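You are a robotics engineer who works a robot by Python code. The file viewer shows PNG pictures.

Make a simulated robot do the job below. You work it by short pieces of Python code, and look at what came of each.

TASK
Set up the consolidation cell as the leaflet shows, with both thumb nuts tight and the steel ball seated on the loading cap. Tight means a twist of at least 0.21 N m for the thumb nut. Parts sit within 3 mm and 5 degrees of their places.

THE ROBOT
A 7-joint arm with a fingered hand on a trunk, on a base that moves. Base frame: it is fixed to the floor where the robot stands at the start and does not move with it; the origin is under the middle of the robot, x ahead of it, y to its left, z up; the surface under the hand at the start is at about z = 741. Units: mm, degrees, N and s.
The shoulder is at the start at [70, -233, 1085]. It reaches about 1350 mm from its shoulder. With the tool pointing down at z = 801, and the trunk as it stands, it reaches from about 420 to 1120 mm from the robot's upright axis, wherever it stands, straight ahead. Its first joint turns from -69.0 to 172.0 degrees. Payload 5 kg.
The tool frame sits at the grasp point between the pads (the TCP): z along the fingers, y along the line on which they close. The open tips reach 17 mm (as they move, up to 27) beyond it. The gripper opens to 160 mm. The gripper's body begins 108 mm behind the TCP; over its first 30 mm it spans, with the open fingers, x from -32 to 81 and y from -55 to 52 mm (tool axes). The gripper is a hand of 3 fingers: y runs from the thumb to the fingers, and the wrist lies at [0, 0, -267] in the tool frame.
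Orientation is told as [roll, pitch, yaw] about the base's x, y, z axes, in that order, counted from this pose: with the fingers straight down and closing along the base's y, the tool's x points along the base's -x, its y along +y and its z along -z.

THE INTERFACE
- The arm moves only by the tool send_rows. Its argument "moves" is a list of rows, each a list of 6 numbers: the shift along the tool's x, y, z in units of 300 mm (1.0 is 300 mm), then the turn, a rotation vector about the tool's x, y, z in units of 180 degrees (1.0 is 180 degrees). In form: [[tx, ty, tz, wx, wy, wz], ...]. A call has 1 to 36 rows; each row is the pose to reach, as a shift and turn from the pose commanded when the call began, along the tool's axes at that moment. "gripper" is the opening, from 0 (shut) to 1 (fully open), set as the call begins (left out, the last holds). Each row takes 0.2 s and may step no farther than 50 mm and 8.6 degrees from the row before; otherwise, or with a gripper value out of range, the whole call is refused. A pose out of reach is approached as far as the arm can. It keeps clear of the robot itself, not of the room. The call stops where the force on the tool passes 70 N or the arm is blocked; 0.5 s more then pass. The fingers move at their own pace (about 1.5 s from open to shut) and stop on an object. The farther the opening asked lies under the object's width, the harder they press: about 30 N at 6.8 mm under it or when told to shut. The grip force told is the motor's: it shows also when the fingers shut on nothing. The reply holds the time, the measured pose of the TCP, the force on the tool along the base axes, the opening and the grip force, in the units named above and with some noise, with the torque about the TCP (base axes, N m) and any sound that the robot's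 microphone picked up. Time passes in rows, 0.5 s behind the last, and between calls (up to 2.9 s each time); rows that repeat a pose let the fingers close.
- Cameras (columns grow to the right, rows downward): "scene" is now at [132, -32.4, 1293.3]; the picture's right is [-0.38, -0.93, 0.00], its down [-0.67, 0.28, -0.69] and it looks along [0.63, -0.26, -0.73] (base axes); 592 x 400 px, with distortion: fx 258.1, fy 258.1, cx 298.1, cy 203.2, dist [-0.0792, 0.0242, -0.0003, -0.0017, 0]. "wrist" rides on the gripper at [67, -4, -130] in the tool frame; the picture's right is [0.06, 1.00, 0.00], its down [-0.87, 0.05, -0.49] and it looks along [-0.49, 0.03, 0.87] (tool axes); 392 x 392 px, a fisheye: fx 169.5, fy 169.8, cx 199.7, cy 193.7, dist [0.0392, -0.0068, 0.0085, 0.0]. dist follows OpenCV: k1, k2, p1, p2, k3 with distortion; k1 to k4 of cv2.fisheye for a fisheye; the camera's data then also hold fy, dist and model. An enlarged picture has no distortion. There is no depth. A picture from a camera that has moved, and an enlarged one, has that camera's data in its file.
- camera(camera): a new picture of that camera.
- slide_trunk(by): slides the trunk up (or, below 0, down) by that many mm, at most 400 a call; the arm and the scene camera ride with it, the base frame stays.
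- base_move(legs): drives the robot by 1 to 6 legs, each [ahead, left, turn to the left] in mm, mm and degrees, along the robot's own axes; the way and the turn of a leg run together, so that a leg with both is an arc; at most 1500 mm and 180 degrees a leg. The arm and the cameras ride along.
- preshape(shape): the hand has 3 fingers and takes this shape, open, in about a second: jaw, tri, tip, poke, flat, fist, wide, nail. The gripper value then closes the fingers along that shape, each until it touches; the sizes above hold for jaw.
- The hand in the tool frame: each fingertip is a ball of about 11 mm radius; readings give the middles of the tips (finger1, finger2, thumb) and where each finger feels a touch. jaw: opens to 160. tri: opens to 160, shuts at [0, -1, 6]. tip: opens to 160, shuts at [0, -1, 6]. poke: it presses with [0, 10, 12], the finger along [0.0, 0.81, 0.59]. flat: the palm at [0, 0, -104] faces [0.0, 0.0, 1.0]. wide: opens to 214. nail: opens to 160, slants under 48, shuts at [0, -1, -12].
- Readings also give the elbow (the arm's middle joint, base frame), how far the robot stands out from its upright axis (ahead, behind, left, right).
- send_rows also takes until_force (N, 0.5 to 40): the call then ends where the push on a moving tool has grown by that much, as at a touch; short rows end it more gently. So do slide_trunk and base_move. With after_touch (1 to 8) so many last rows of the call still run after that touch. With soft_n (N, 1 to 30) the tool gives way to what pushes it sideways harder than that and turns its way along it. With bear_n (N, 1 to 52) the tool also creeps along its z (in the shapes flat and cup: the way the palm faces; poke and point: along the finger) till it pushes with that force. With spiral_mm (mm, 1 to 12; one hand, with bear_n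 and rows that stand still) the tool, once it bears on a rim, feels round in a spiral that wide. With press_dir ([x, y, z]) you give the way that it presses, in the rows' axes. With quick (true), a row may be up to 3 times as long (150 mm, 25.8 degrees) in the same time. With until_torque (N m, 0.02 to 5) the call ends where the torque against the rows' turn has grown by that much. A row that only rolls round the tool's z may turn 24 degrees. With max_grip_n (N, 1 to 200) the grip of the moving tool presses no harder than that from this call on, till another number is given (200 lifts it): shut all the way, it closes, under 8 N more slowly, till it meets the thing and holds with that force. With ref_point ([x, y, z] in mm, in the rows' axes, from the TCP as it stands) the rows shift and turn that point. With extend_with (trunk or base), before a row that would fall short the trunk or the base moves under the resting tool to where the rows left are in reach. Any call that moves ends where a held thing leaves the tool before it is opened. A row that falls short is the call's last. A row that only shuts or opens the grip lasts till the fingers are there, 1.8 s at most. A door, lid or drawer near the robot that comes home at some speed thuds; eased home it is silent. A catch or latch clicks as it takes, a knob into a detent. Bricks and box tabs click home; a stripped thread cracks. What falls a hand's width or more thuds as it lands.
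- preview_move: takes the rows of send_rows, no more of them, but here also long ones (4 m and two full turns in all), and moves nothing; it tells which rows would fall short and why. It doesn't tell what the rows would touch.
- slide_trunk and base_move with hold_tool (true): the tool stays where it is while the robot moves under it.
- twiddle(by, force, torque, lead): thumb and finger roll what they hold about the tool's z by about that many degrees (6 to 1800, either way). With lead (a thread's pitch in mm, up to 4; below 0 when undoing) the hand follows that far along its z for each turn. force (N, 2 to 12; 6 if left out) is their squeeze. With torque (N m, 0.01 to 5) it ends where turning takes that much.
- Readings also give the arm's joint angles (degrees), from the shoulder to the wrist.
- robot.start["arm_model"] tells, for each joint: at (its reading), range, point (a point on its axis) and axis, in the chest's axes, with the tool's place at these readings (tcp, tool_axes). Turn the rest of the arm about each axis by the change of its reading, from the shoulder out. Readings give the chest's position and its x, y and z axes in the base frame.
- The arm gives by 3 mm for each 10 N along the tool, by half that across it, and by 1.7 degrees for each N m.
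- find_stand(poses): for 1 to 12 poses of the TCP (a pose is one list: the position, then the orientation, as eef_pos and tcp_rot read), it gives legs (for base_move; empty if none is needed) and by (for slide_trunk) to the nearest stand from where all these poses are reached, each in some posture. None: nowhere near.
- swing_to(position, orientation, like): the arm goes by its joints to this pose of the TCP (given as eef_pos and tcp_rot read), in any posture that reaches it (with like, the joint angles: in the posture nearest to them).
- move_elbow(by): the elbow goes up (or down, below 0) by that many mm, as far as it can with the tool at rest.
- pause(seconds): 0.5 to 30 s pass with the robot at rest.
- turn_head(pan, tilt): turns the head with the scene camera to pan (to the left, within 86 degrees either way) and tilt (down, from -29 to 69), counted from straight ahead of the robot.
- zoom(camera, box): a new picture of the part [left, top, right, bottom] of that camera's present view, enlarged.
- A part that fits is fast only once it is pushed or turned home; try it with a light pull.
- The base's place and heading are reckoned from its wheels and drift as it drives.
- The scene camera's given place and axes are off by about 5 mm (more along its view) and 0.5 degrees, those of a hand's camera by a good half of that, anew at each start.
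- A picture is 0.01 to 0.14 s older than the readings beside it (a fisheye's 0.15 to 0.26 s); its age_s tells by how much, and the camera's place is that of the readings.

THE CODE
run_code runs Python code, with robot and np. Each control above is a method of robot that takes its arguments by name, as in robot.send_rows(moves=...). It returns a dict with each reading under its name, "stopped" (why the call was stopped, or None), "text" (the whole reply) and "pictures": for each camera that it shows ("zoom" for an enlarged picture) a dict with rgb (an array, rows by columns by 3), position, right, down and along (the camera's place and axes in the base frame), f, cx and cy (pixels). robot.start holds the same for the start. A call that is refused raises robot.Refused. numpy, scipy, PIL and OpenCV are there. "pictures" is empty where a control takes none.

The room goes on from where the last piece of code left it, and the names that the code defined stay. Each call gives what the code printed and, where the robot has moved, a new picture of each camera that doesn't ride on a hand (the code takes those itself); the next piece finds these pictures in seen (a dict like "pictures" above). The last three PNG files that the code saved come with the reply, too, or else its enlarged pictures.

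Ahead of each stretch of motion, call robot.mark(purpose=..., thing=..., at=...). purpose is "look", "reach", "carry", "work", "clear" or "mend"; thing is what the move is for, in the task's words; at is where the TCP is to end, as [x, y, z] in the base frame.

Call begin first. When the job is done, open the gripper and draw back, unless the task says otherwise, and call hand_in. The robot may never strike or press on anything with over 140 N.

Request:
begin()

```text
The code runs in /workdir/runs/start0.
time_s: 0.0
eef_pos: [654.9, 227.4, 1077.9]
tcp_rot: [0.0, 0.0, 0.0]
contact_force: [-0.6, -0.5, 0.1]
moment: [0.01, 0.0, -0.03]
width: 159.6
grasp_force: 0.0
shape: jaw
fingertips: [[16.1, 90.0, 7.1], [-14.9, 90.2, 6.9], [-1.0, -91.9, 4.6]]
joint angles: [128.9, -1.0, -98.2, 86.7, -83.7, 39.2, 87.0]
elbow: [508.6, -186.7, 1434.5]
trunk travel left (down, up): [-475.0, 465.0]
robot x, y, heading: [0.2, -0.2, -0.3]
stands out: [710.0, 280.0, 330.0, 304.0]
chest position: [5.0, -1.7, 1085.6]
chest axes: [[1.0, 0.0, -0.0043], [0.0, 1.0, 0.0009], [0.0043, -0.0009, 1.0]]
head pan, tilt: [-22.2, 46.5]
at 0 s; pictures: scene
```

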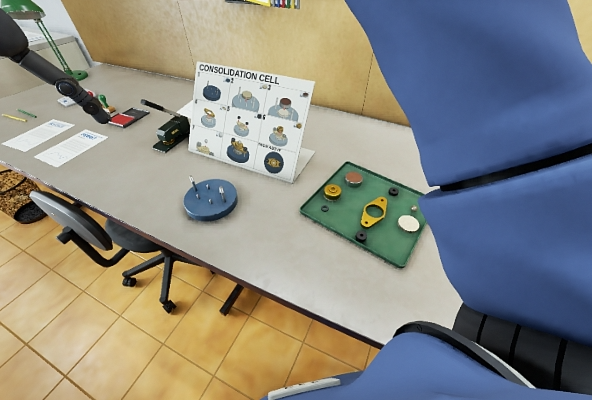

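```python
from PIL import Image
import json
print({k:v for k,v in robot.start.items() if k not in ('pictures','text')})
def save(p,name,scale=1):
    im=Image.fromarray(p['rgb'])
    if scale!=1: im=im.resize((int(im.width*scale),int(im.height*scale)),Image.LANCZOS)
    im.save(name)
def info(p): return {k:(np.round(v,4).tolist() if k!='rgb' and not isinstance(v,str) else (v.shape if k=='rgb' else v)) for k,v in p.items()}
z=robot.zoom(camera='scene',box=[180,55,325,190]); p=z['pictures']['zoom']; save(p,'a.png'); print(info(p))
z=robot.zoom(camera='scene',box=[295,150,435,275]); p=z['pictures']['zoom']; save(p,'b.png'); print(info(p))
z=robot.zoom(camera='scene',box=[170,165,250,230]); p=z['pictures']['zoom']; save(p,'c.png'); print(info(p))
```

```text
{'stopped': None, 'time_s': 0.0, 'eef_pos': [654.9, 227.4, 1077.9], 'tcp_rot': [0.0, 0.0, 0.0], 'contact_force': [-0.6, -0.5, 0.1], 'moment': [0.01, 0.0, -0.03], 'width': 159.6, 'grasp_force': 0.0, 'shape': 'jaw', 'fingertips': [[16.1, 90.0, 7.1], [-14.9, 90.2, 6.9], [-1.0, -91.9, 4.6]], 'joint angles': [128.9, -1.0, -98.2, 86.7, -83.7, 39.2, 87.0], 'elbow': [508.6, -186.7, 1434.5], 'trunk travel left (down, up)': [-475.0, 465.0], 'robot x, y, heading': [0.2, -0.2, -0.3], 'stands out': [710.0, 280.0, 330.0, 304.0], 'chest position': [5.0, -1.7, 1085.6], 'chest axes': [[1.0, 0.0, -0.0043], [0.0, 1.0, 0.0009], [0.0043, -0.0009, 1.0]], 'head pan, tilt': [-22.2, 46.5], 'arm_model': {'at': [128.95, -1.02, -98.22, 86.67, -83.68, 39.2, 87.04], 'range': [[-66.0, 170.0], [-23.0, 147.0], [-147.0, 147.0], [2.0, 144.0], [-84.0, 84.0], [-115.0, 115.0], [-172.0, 172.0]], 'point': [[65.3, -144.3, 1.0], [65.3, -232.3, 1.0], [195.9, -229.2, 107.5], [503.4, -184.7, 351.3], [583.9, 233.3, 338.8], [643.9, 230.1, 266.3], [644.3, 230.0, 211.3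]], 'axis': [[0.0, -1.0, 0.0009], [0.632, -0.0007, -0.775], [0.7749, 0.0184, 0.6319], [-0.6275, 0.1437, 0.7653], [0.7691, -0.0391, 0.6379], [0.0517, 0.9987, -0.0012], [0.0076, -0.0016, -1.0]], 'slides': [False, False, False, False, False, False, False], 'tcp': [646.0, 229.7, -0.4], 'tool_axes': [[-1.0, 0.0, -0.0076], [0.0, 1.0, -0.0016], [0.0076, -0.0016, -1.0]]}}
{'position': [132.0, -32.4, 1293.3], 'right': [-0.3785, -0.9256, 0.0008], 'down': [-0.6741, 0.2751, -0.6855], 'along': [0.6342, -0.26, -0.7281], 'f': 733.2, 'cx': 430.1, 'cy': 436.4, 'age_s': 0.043, 'rgb': (399, 592, 3)}
{'position': [132.0, -32.4, 1293.3], 'right': [-0.3785, -0.9256, 0.0008], 'down': [-0.6741, 0.2751, -0.6855], 'along': [0.6342, -0.26, -0.7281], 'f': 800.6, 'cx': 81.8, 'cy': 169.3, 'age_s': 0.043, 'rgb': (399, 592, 3)}
{'position': [132.0, -32.4, 1293.3], 'right': [-0.3785, -0.9256, 0.0008], 'down': [-0.6741, 0.2751, -0.6855], 'along': [0.6342, -0.26, -0.7281], 'f': 1554.2, 'cx': 833.6, 'cy': 234.4, 'age_s': 0.043, 'rgb': (399, 592, 3)}
at 0 s; pictures: a.png, b.png, c.png
```

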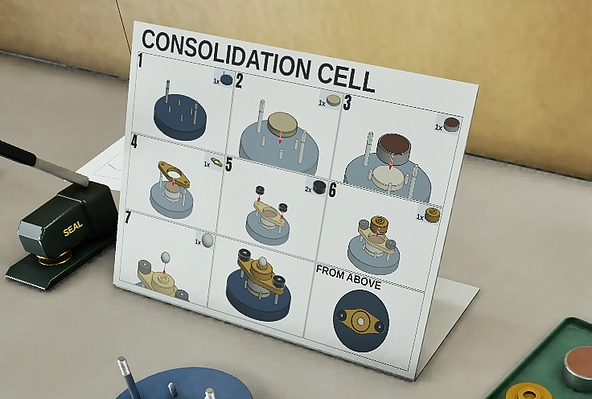

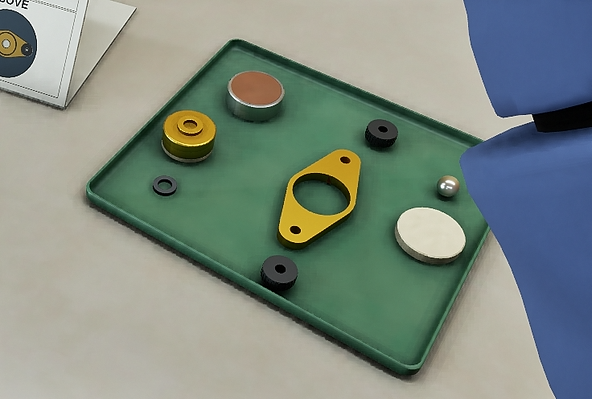

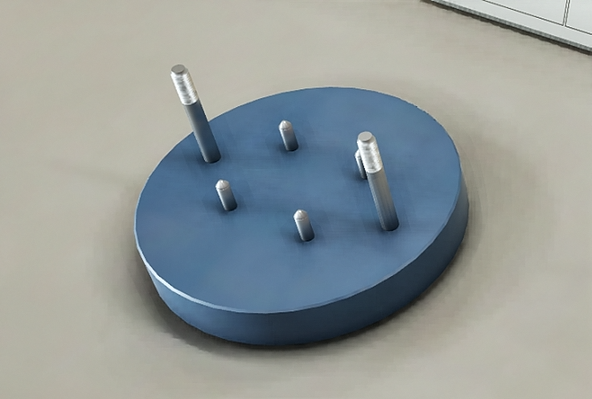

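```python
def zoomsave(box,name,cam='scene',scale=1.6):
    z=robot.zoom(camera=cam,box=box); p=z['pictures']['zoom']; save(p,name,scale); return p
zoomsave([192,68,272,122],'a.png',scale=2)
zoomsave([235,75,315,129],'b.png',scale=2)
zoomsave([188,98,268,152],'c.png',scale=2)
```

```text
at 0 s; pictures: a.png, b.png, c.png
```

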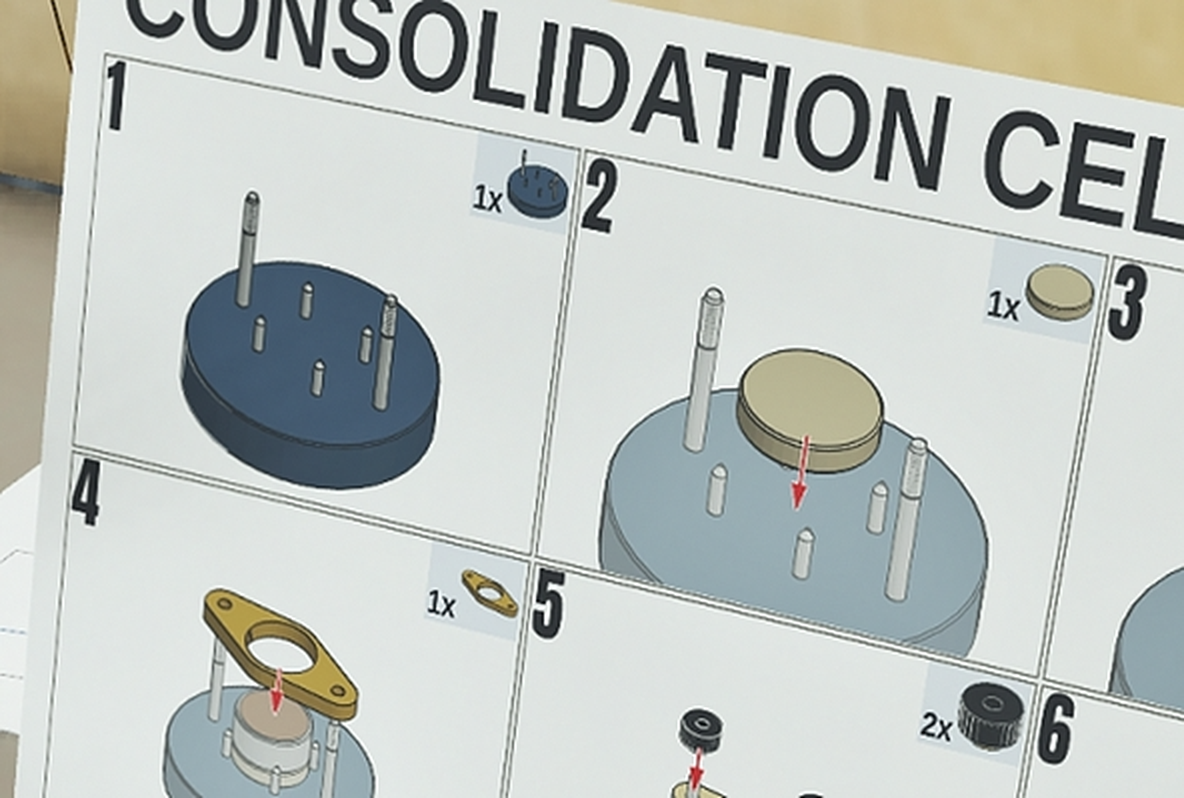

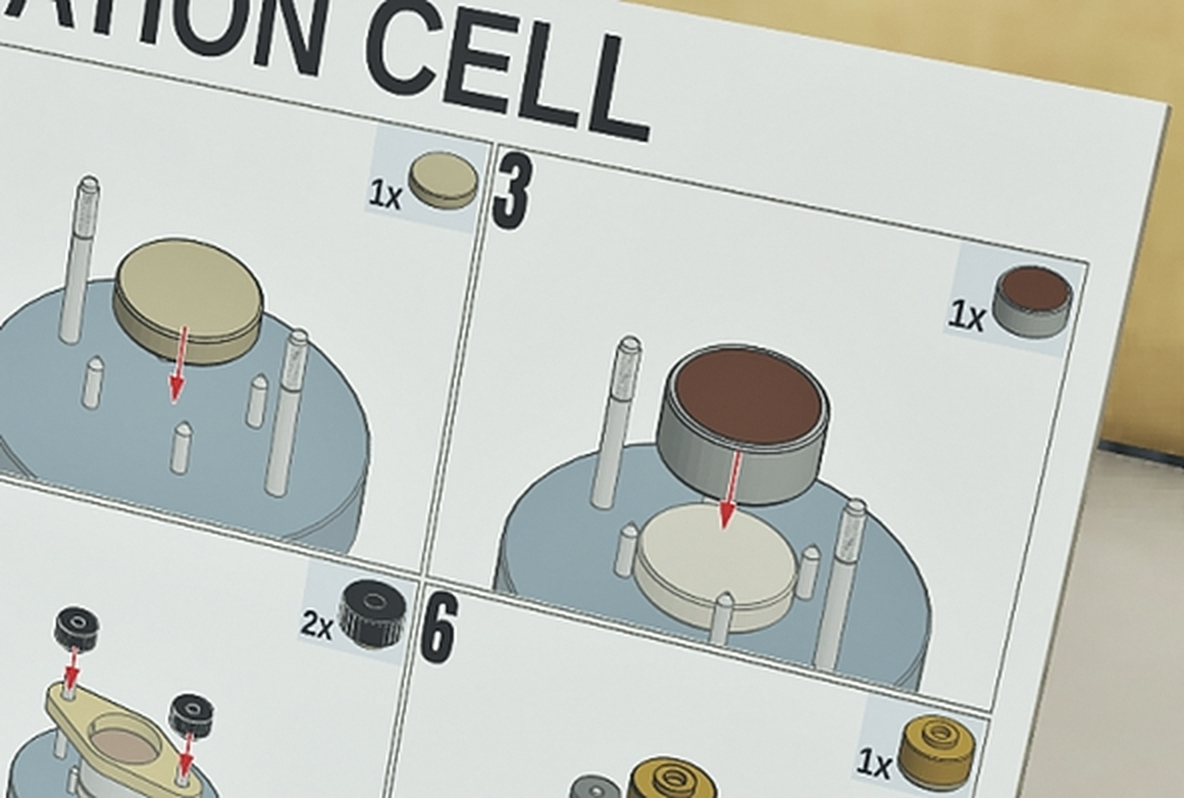

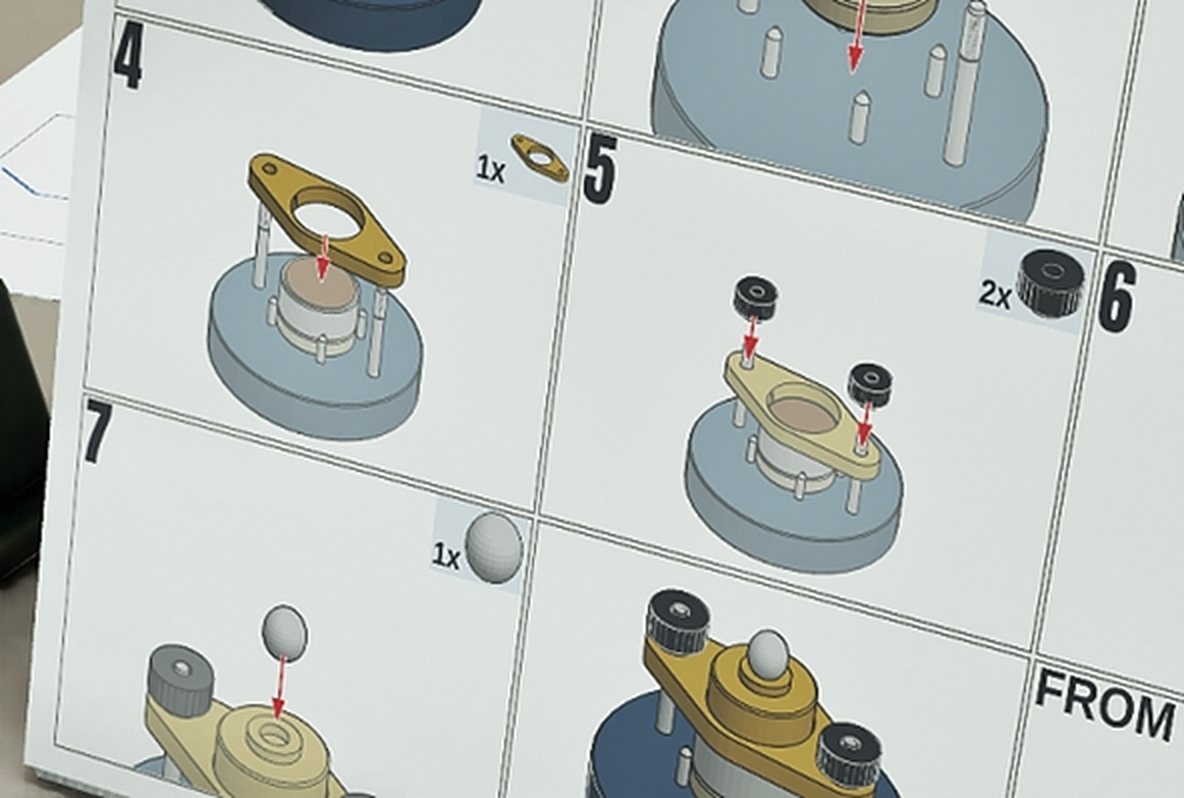

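```python
zoomsave([228,105,308,159],'a.png',scale=2)
zoomsave([184,122,264,176],'b.png',scale=2)
zoomsave([224,130,304,184],'c.png',scale=2)
```

```text
at 0 s; pictures: a.png, b.png, c.png
```

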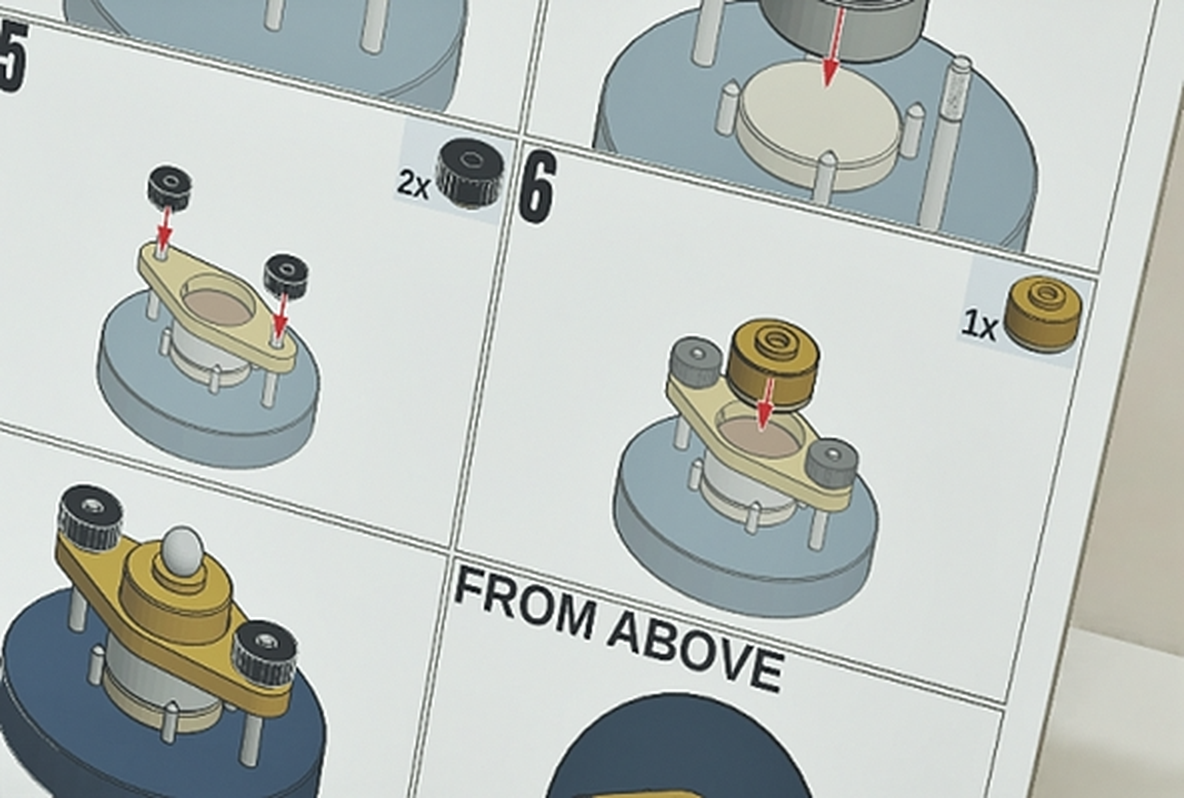

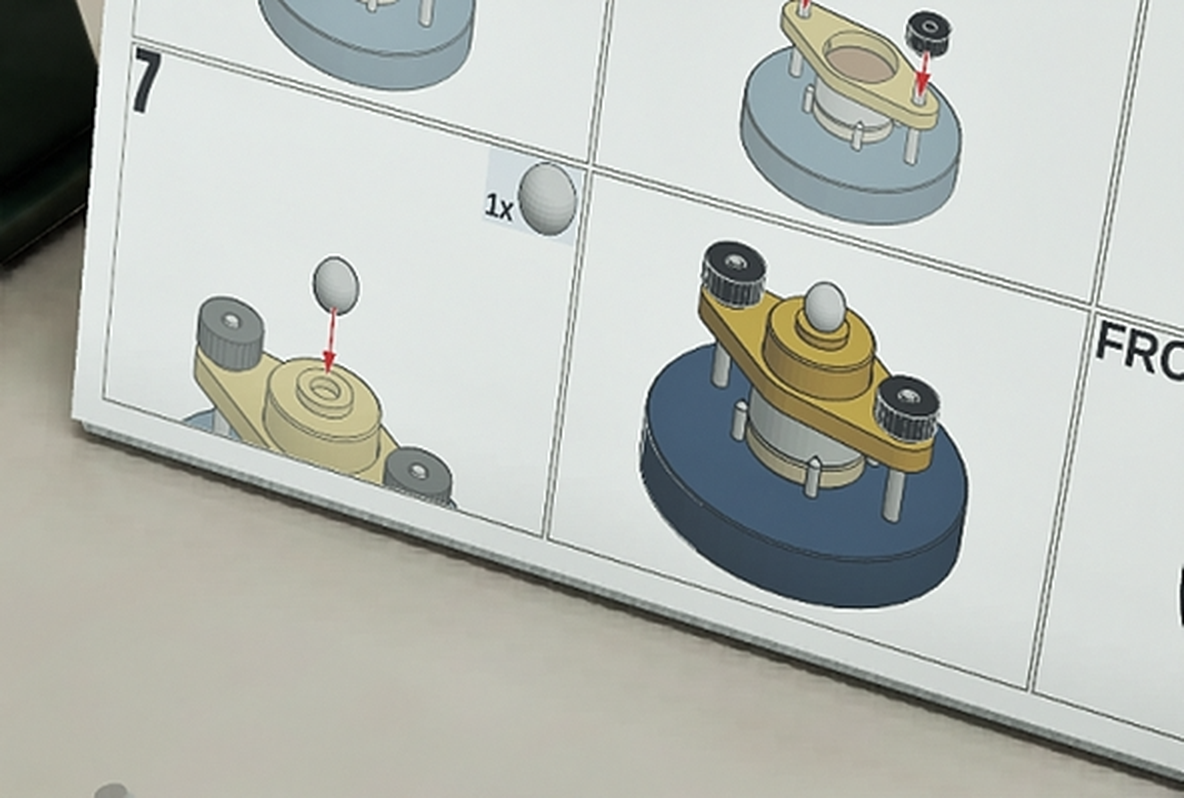

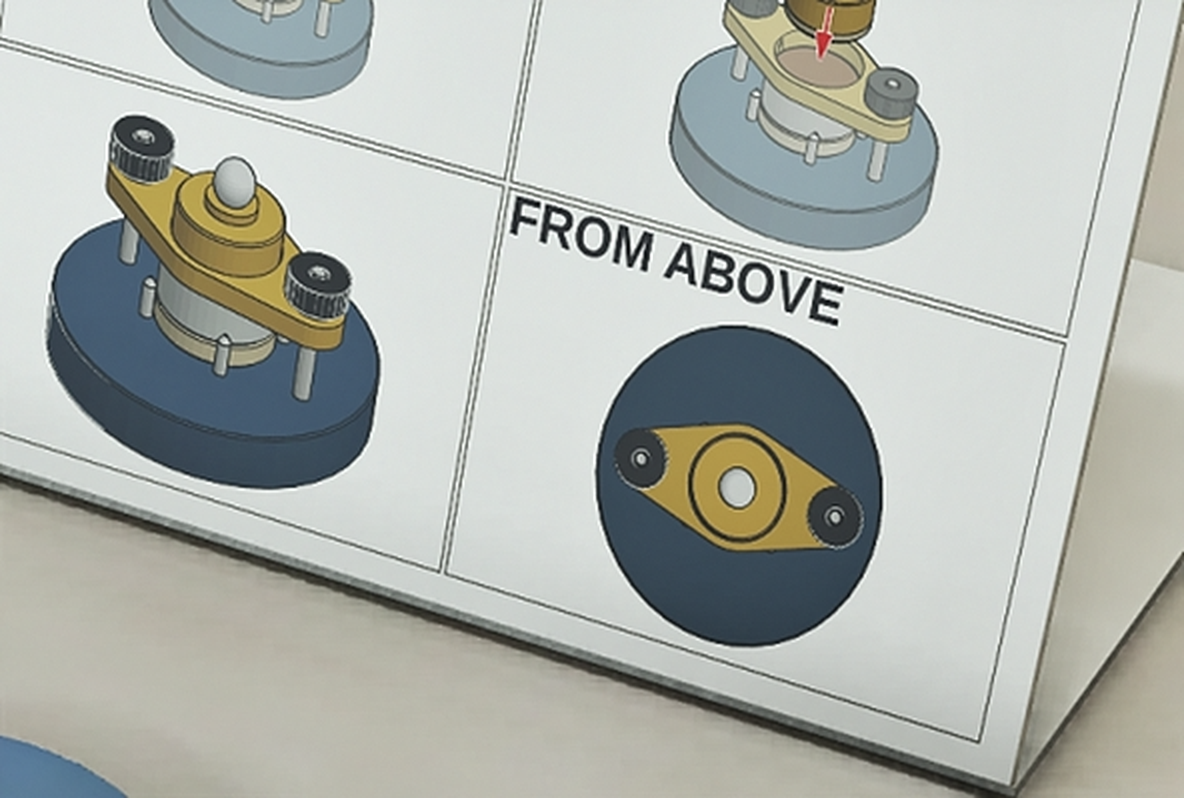

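```python
P={}
P['t1']=zoomsave([312,163,378,217],'a.png',scale=2)
P['t2']=zoomsave([345,190,411,245],'b.png',scale=2)
P['t3']=zoomsave([375,180,435,240],'c.png',scale=2)
for k in P: print(k,info(P[k]))
```

```text
t1 {'position': [132.0, -32.4, 1293.3], 'right': [-0.3785, -0.9256, 0.0008], 'down': [-0.6741, 0.2751, -0.6855], 'along': [0.6342, -0.26, -0.7281], 'f': 1888.2, 'cx': -50.5, 'cy': 297.0, 'age_s': 0.043, 'rgb': (399, 592, 3)}
t2 {'position': [132.0, -32.4, 1293.3], 'right': [-0.3785, -0.9256, 0.0008], 'down': [-0.6741, 0.2751, -0.6855], 'along': [0.6342, -0.26, -0.7281], 'f': 1837.8, 'cx': -281.5, 'cy': 95.2, 'age_s': 0.043, 'rgb': (399, 592, 3)}
t3 {'position': [132.0, -32.4, 1293.3], 'right': [-0.3785, -0.9256, 0.0008], 'down': [-0.6741, 0.2751, -0.6855], 'along': [0.6342, -0.26, -0.7281], 'f': 1674.5, 'cx': -411.7, 'cy': 153.7, 'age_s': 0.043, 'rgb': (399, 592, 3)}
at 0 s; pictures: a.png, b.png, c.png
```

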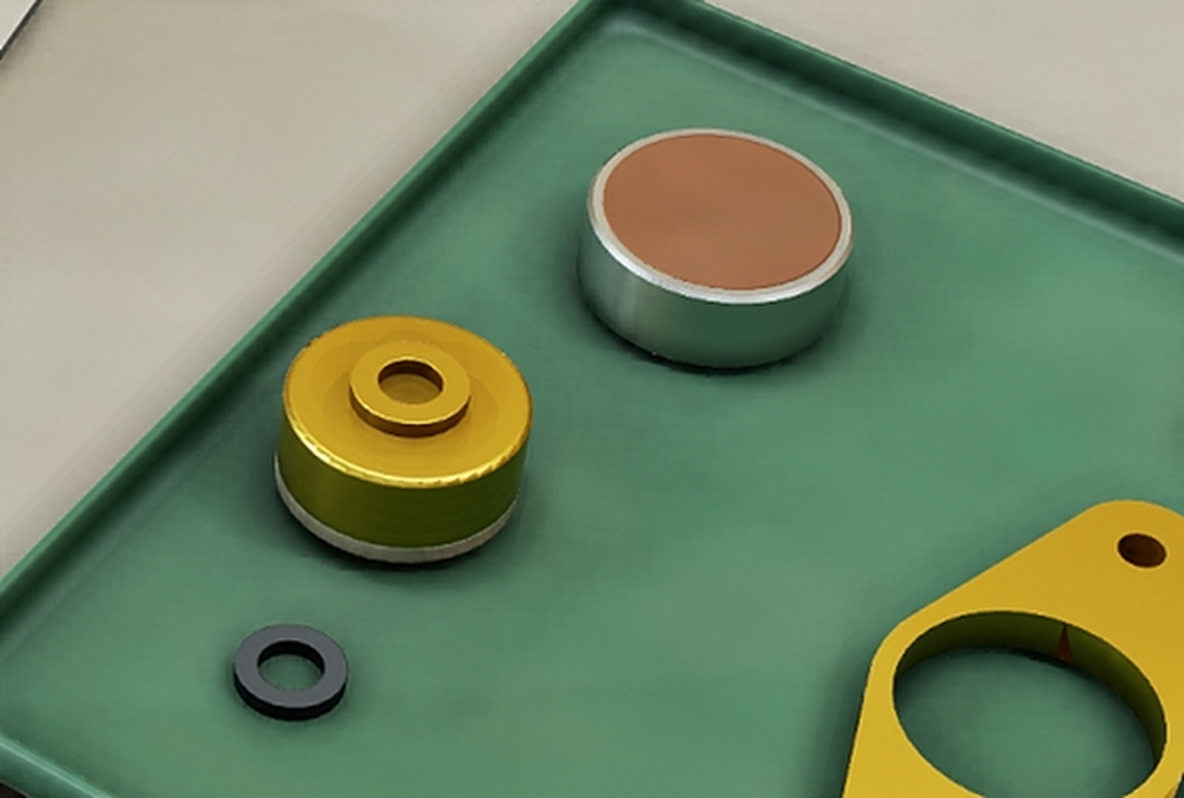

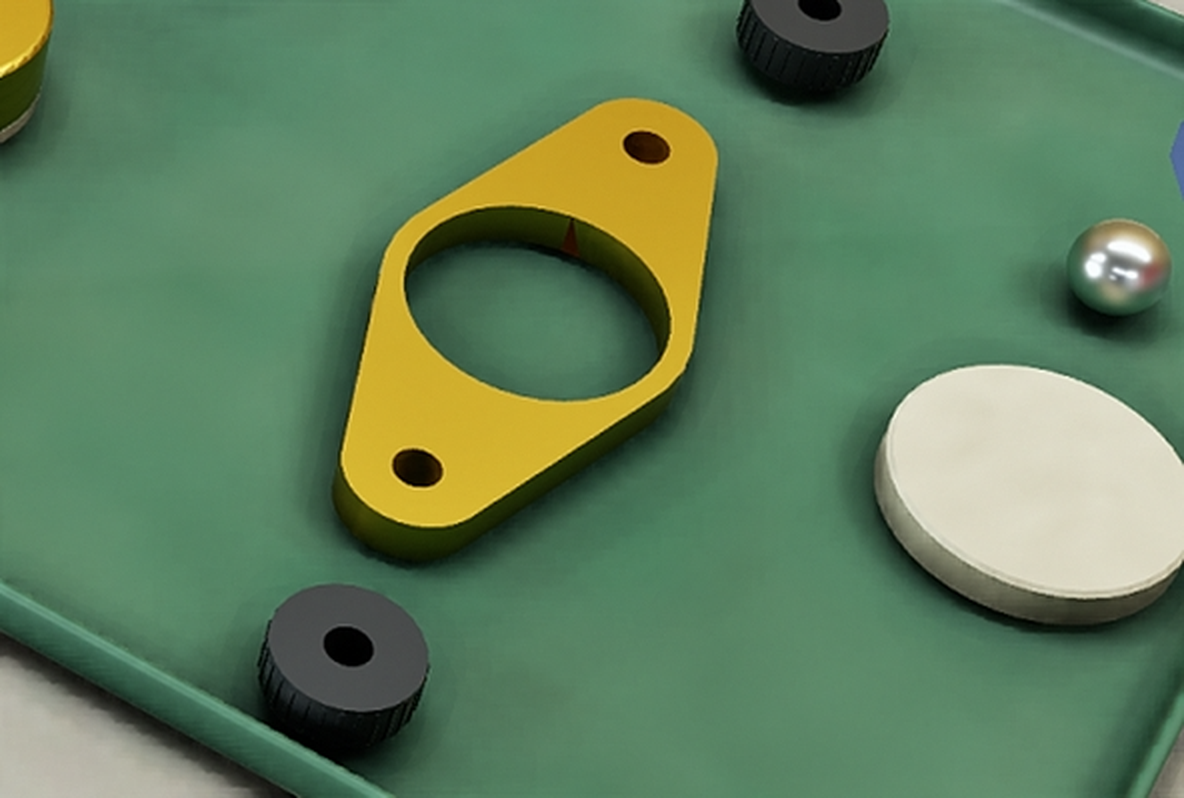

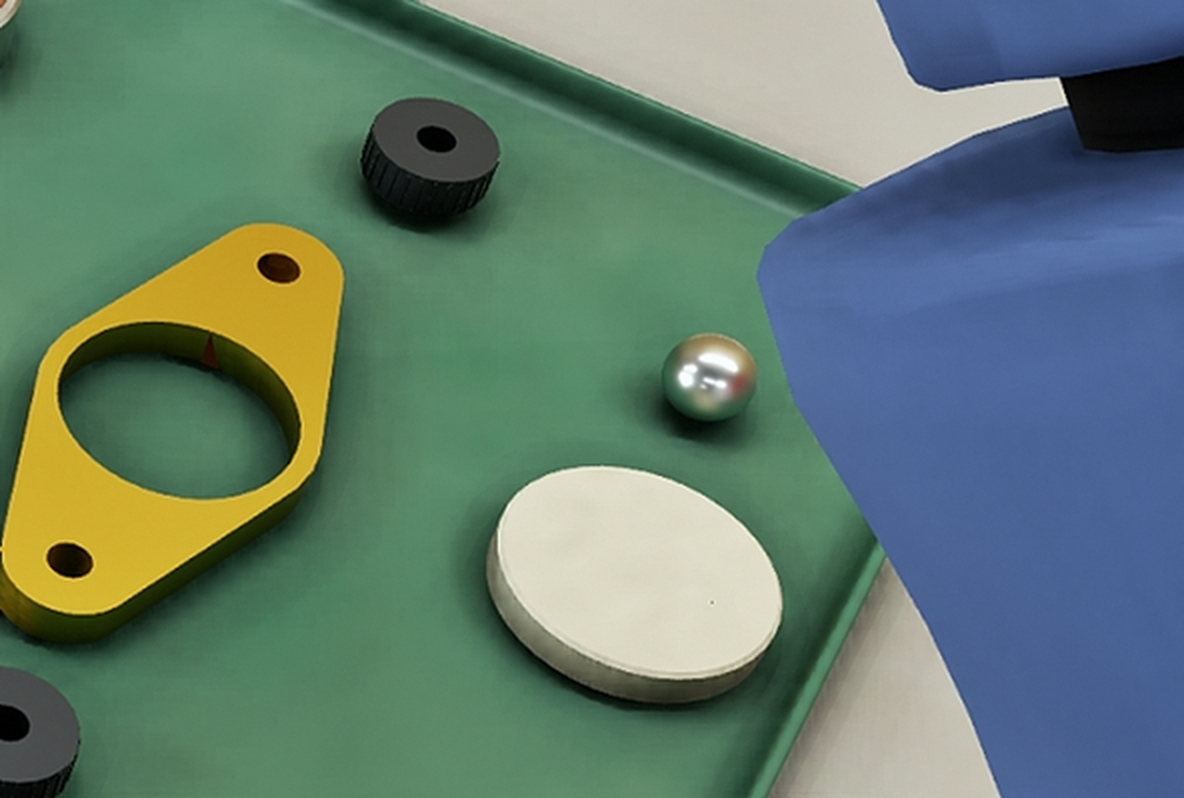

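```python
w=robot.camera(camera='wrist'); pw0=w['pictures']['wrist']; save(pw0,'a.png',2.5); print(info(pw0)); print(w['text'])
s=robot.camera(camera='scene'); ps0=s['pictures']['scene']; save(ps0,'b.png',2); print(info(ps0))
```

```text
{'position': [588.7, 223.8, 1208.5], 'right': [-0.0613, 0.9982, -0.0005], 'down': [0.8696, 0.0536, 0.4907], 'along': [0.4898, 0.0297, -0.8713], 'f': 169.5, 'cx': 199.7, 'cy': 193.7, 'fy': 169.8, 'dist': [0.0392, -0.0068, 0.0085, 0.0], 'model': 'fisheye', 'age_s': 0.226, 'rgb': (392, 392, 3)}
taken
{'position': [132.0, -32.4, 1293.3], 'right': [-0.3785, -0.9256, 0.0008], 'down': [-0.6741, 0.2751, -0.6855], 'along': [0.6342, -0.26, -0.7281], 'f': 258.1, 'cx': 298.1, 'cy': 203.2, 'fy': 258.1, 'dist': [-0.0792, 0.0242, -0.0003, -0.0017, 0.0], 'model': 'radial', 'age_s': 0.043, 'rgb': (400, 592, 3)}
at 0 s; pictures: a.png, b.png
```

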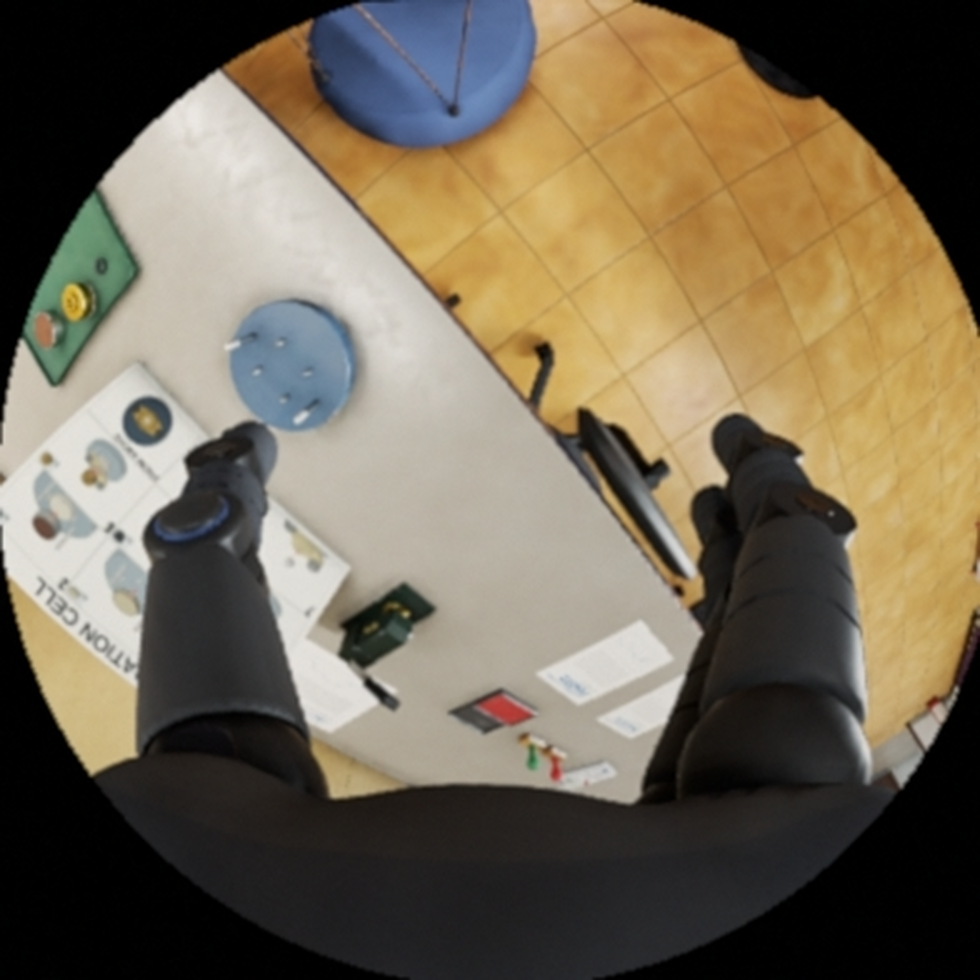

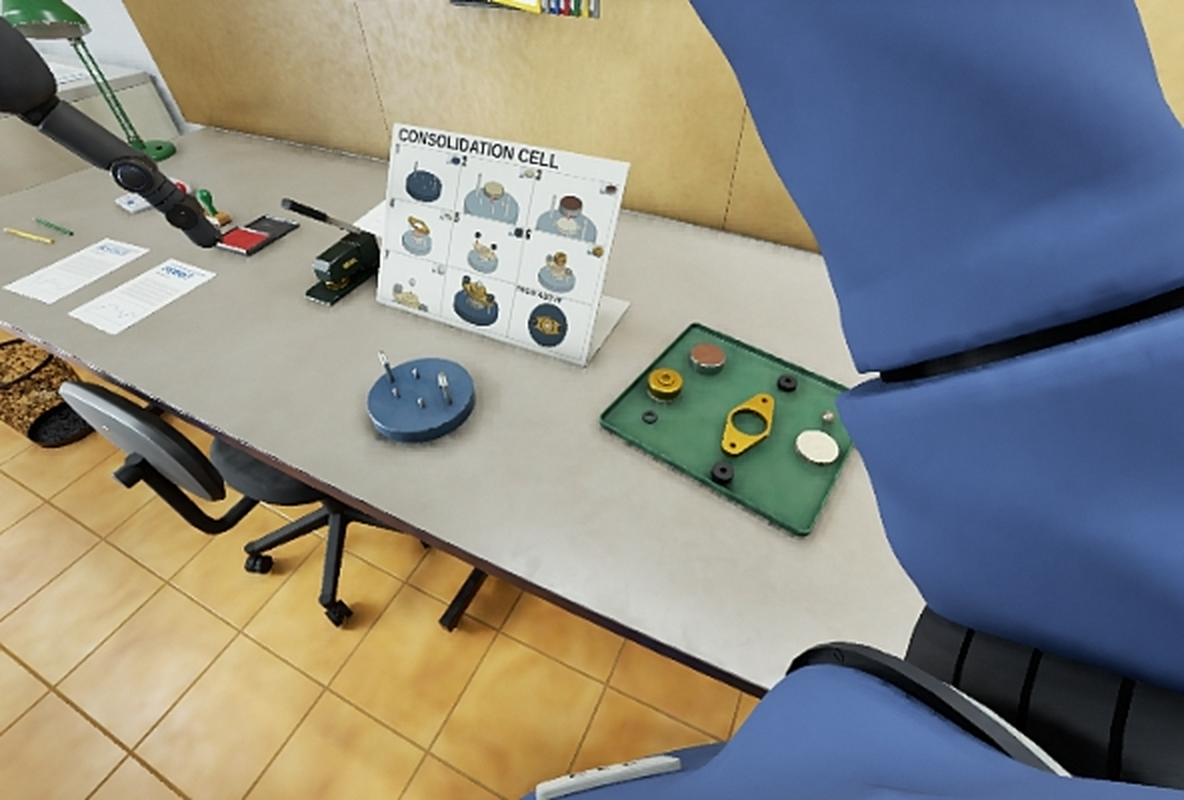

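```python
import cv2
from scipy.spatial.transform import Rotation as Rot
from scipy.optimize import least_squares
np.set_printoptions(precision=2,suppress=True,linewidth=160)
def camR(p): return np.array([p['right'],p['down'],p['along']],float)
def ray(p,u,v):
    m=p.get('model')
    K=np.array([[p['f'],0,p['cx']],[0,p.get('fy',p['f']),p['cy']],[0,0,1]],float)
    if m=='fisheye':
        x,y=cv2.fisheye.undistortPoints(np.array([[[u,v]]],float),K,np.array(p['dist'],float))[0,0]
    elif m=='radial':
        x,y=cv2.undistortPoints(np.array([[[u,v]]],float),K,np.array(p['dist'],float))[0,0]
    else: x,y=(u-p['cx'])/p['f'],(v-p['cy'])/p['f']
    d=camR(p).T@np.array([x,y,1]); return d/np.linalg.norm(d)
def onz(p,u,v,z):
    d=ray(p,u,v); o=np.array(p['position'],float); return o+d*(z-o[2])/d[2]
def proj(p,X):
    X=np.atleast_2d(np.array(X,float)); c=(X-np.array(p['position']))@camR(p).T
    m=p.get('model')
    K=np.array([[p['f'],0,p['cx']],[0,p.get('fy',p['f']),p['cy']],[0,0,1]],float)
    if m=='fisheye':
        r=np.hypot(c[:,0],c[:,1]); th=np.arctan2(r,c[:,2]); k=p['dist']
        td=th*(1+k[0]*th**2+k[1]*th**4+k[2]*th**6+k[3]*th**8)
        return np.c_[K[0,0]*td*c[:,0]/r+K[0,2],K[1,1]*td*c[:,1]/r+K[1,2]]
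    if m=='radial':
        return cv2.projectPoints(c,np.zeros(3),np.zeros(3),K,np.array(p['dist'],float))[0][:,0]
    return np.c_[p['f']*c[:,0]/c[:,2]+p['cx'],p['f']*c[:,1]/c[:,2]+p['cy']]
def tri(obs):
    A=np.zeros((3,3));b=np.zeros(3)
    for p,u,v in obs:
        d=ray(p,u,v);M=np.eye(3)-np.outer(d,d);A+=M;b+=M@np.array(p['position'])
    X=np.linalg.solve(A,b)
    return X,[float(np.linalg.norm(np.cross(X-np.array(p['position']),ray(p,u,v)))) for p,u,v in obs]
P['b']=zoomsave([178,170,244,226],'a.png',scale=2)
print(info(P['b']))
for n,(u,v) in dict(base=(420,396),stone=(817,447),ring=(708,356),cap=(665,382),plate=(748,423),nut1=(787,383),nut2=(722,472),ball=(828,416),lf1=(378,300),lf2=(585,365),tr1=(598,420),tr2=(805,535),tr3=(693,322),edge1=(200,470-30),edge2=(760,695)).items():
    print(n,onz(ps0,u/2,v/2,750))
z=robot.zoom(camera='wrist',box=[80,110,155,185]); P['wb']=z['pictures']['zoom']; save(P['wb'],'b.png',2.5); print(info(P['wb']))
```

```text
{'position': [132.0, -32.4, 1293.3], 'right': [-0.3785, -0.9256, 0.0008], 'down': [-0.6741, 0.2751, -0.6855], 'along': [0.6342, -0.26, -0.7281], 'f': 1809.3, 'cx': 913.5, 'cy': 236.5, 'age_s': 0.043, 'rgb': (399, 592, 3)}
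base [723.61   7.66 750.  ]
stone [ 420.52 -477.2   750.  ]
ring [ 640.14 -434.19  750.  ]
cap [ 612.83 -342.25  750.  ]
plate [ 494.21 -413.07  750.  ]
nut1 [ 540.35 -515.43  750.  ]
nut2 [ 435.08 -333.51  750.  ]
ball [ 460.84 -529.66  750.  ]
lf1 [1002.7    41.31  750.  ]
lf2 [ 694.17 -243.86  750.  ]
tr1 [ 579.88 -218.79  750.  ]
tr2 [ 316.82 -377.03  750.  ]
tr3 [ 726.8 -456.1  750. ]
edge1 [755.73 315.32 750.  ]
edge2 [ 190.29 -228.29  750.  ]
{'position': [588.7, 223.8, 1208.5], 'right': [-0.0613, 0.9982, -0.0005], 'down': [0.8696, 0.0536, 0.4907], 'along': [0.4898, 0.0297, -0.8713], 'f': 609.9, 'cx': 556.1, 'cy': 405.9, 'age_s': 0.226, 'rgb': (392, 392, 3)}
at 0 s; pictures: a.png, b.png
```

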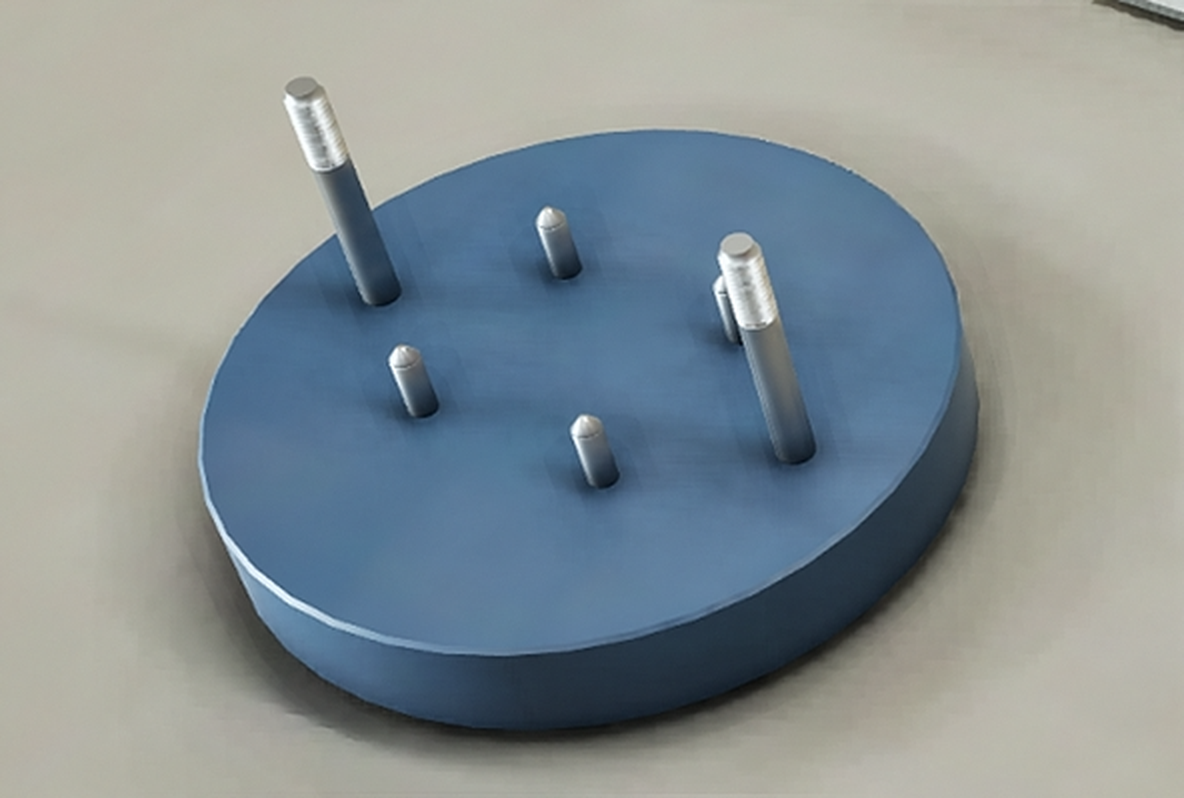

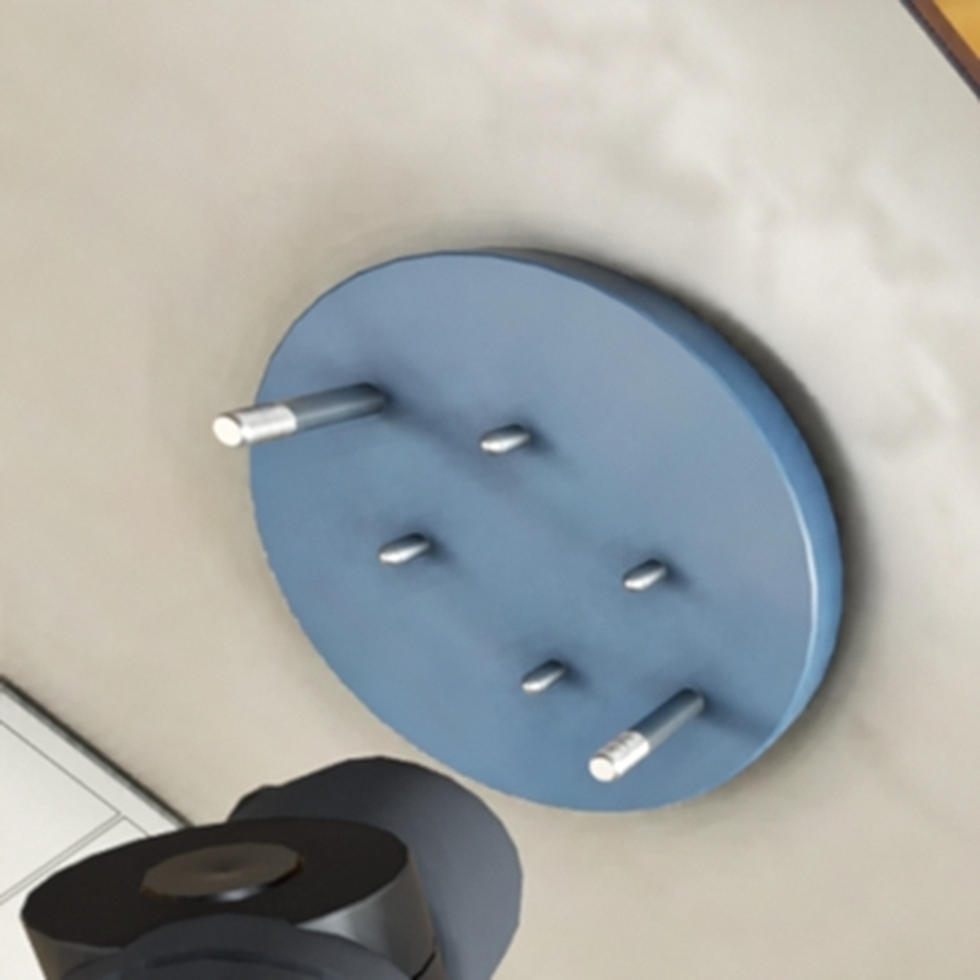

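```python
def U(u,v,s): return ((u+.5)/s-.5,(v+.5)/s-.5)
pts={'studA_top':((302,87),(602,767)),'studB_top':((737,243),(227,430)),
'studA_bot':((381,292),(691,702)),'studB_bot':((796,449),(372,398)),
'p1_top':((549,209),(529,685)),'p2_top':((403,348),(630,582)),'p3_top':((585,418),(487,443)),
'p1_bot':((566,267),(555,672)),'p2_bot':((423,405),(656,570)),'p3_bot':((603,476),(520,435))}
T={}
for k,(a,b) in pts.items():
    X,e=tri([(P['b'],*U(*a,2)),(P['wb'],*U(*b,2.5))]); T[k]=X; print(k,X,np.round(e,2))
print(np.linalg.norm(T['studA_top']-T['studB_top']),np.linalg.norm(T['p1_top']-T['p3_top']))
def circfit(p,uv,z,s):
    X=np.array([onz(p,*U(u,v,s),z) for u,v in uv])[:,:2]
    f=lambda q:np.linalg.norm(X-q[:2],axis=1)-q[2]
    r=least_squares(f,[*X.mean(0),20]); return r.x, np.abs(r.fun).max()
print('base top',circfit(P['b'],[(200,440),(215,520),(300,610),(480,654),(700,617),(850,530),(940,420),(960,310),(900,205),(780,145),(660,129),(480,160),(300,260)],765,2))
print('ring top',circfit(P['t1'],[(587,205),(610,156),(700,128),(790,146),(853,225),(820,282),(740,304),(640,281)],765,2))
print('cap top',circfit(P['t1'],[(283,395),(310,342),(400,316),(490,340),(533,405),(500,462),(420,487),(320,463)],775,2))
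print('stone top',circfit(P['t3'],[(494,540),(520,488),(600,465),(700,495),(770,565),(782,610),(750,660),(680,678),(590,660),(520,605)],754,2))
print('plate hole',circfit(P['t2'],[(404,285),(430,230),(510,205),(600,228),(670,320),(640,380),(565,401),(470,375)],756,2))
for uv in [(646,147),(417,467)]: print(onz(P['t2'],*U(*uv,2),756))
print('nut1',circfit(P['t3'],[(370,135),(385,107),(425,97),(475,113),(500,150),(480,177),(440,182),(395,168)],762,2))
print('nut2',circfit(P['t2'],[(266,635),(290,595),(340,584),(400,605),(428,660),(405,700),(355,712),(295,690)],762,2))
print('ball',onz(P['t3'],*U(709,377,2),753), 47/2/1674*760)
```

```text
studA_top [733.2   35.35 841.16] [3.09 3.09]
studB_top [657.01 -33.47 841.98] [3.03 3.03]
studA_bot [733.85  35.84 786.39] [3.16 3.16]
studB_bot [657.39 -33.02 786.95] [2.89 2.89]
p1_top [726.28  -0.25 802.72] [2.79 2.79]
p2_top [696.79  31.92 802.36] [2.68 2.68]
p3_top [663.92   2.47 802.75] [2.59 2.59]
p1_bot [726.92  -0.18 787.07] [3.53 3.53]
p2_bot [697.19  32.27 786.64] [2.91 2.91]
p3_bot [664.32   2.82 786.67] [2.77 2.77]
102.67370309153806 62.423312788684356
base top (array([714.79,   4.88,  75.99]), np.float64(0.6506233041170475))
ring top (array([ 629.19, -424.28,   28.33]), np.float64(0.7039370890782877))
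cap top (array([ 594.58, -330.57,   24.74]), np.float64(0.9629317361025826))
stone top (array([ 419.62, -475.36,   28.21]), np.float64(0.44399719296530904))
plate hole (array([ 491.65, -411.93,   25.5 ]), np.float64(0.14776479507187545))
[ 518.6  -456.19  756.  ]
[ 464.77 -367.44  756.  ]
nut1 (array([ 535.02, -508.57,   14.32]), np.float64(0.4233590740660098))
nut2 (array([ 430.64, -329.73,   14.18]), np.float64(0.23156992761927953))
ball [ 457.66 -525.97  753.  ] 10.669056152927121
at 0 s; pictures: none, as the robot has not moved
```

```python
def zfit(p,uv,c,r,s,z0):
    def f(q):
        X=np.array([onz(p,*U(u,v,s),q[0]) for u,v in uv])[:,:2]; return np.linalg.norm(X-c,axis=1)-r
    R=least_squares(f,[z0]); return R.x[0],np.abs(R.fun).max()
print('base bottom',zfit(P['b'],[(262,620),(330,686),(430,721),(540,729),(650,716),(780,668),(900,580),(965,480)],np.array([714.79,4.88]),76.2,2,741))
print('ring bottom',zfit(P['t1'],[(600,316),(655,355),(720,368),(790,353),(830,320)],np.array([629.19,-424.28]),28.33,2,741))
print('cap bottom',zfit(P['t1'],[(285,500),(335,545),(405,563),(470,548),(510,515)],np.array([594.58,-330.57]),24.74,2,741))
print('stone bottom',zfit(P['t3'],[(490,590),(530,652),(600,692),(670,703),(740,686)],np.array([419.62,-475.36]),28.21,2,741))
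print('plate bottom',zfit(P['t2'],[(430,265),(470,246),(520,241),(580,259),(630,292)],np.array([491.65,-411.93]),25.5,2,741))
print('nut1 bottom',zfit(P['t3'],[(363,175),(385,203),(425,216),(470,208)],np.array([535.02,-508.57]),14.5,2,741))
print('nut2 bottom',zfit(P['t2'],[(261,690),(290,728),(340,750),(390,737)],np.array([430.64,-329.73]),14.4,2,741))
for zt in (765,775,787):
    a=onz(P['b'],*U(381,292,2),zt);b=onz(P['b'],*U(796,449,2),zt);print(zt,a,b,np.linalg.norm(a-b))
print(robot.find_stand(poses=[[420,-475,765,0,0,0],[715,5,800,0,0,0],[630,-424,765,0,0,0],[430,-330,765,0,0,0]]))
```

```text
base bottom (np.float64(742.4466097284685), np.float64(0.4619850807296615))
ring bottom (np.float64(747.1593000333704), np.float64(0.7476933616444228))
cap bottom (np.float64(754.4963987611534), np.float64(0.4433895837227304))
stone bottom (np.float64(746.0907584116666), np.float64(0.8233647300595663))
plate bottom (np.float64(745.3715902211587), np.float64(1.1769089465407454))
nut1 bottom (np.float64(751.5189805171007), np.float64(0.5562770063724543))
nut2 bottom (np.float64(751.50386510512), np.float64(0.5281523411663169))
765 [755.66  40.83 765.  ] [677.07 -30.95 765.  ] 106.43731033081264
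775 [743.85  39.44 775.  ] [666.75 -30.98 775.  ] 104.42259690414568
787 [729.69  37.78 787.  ] [654.37 -31.01 787.  ] 102.00494079214548
{'stopped': None, 'text': 'legs: [[-75.0, 0.0, 0.0]]\nby: 0.0', 'legs': [[-75.0, 0.0, 0.0]], 'by': 0.0, 'pictures': {}}
at 0 s; pictures: scene
```

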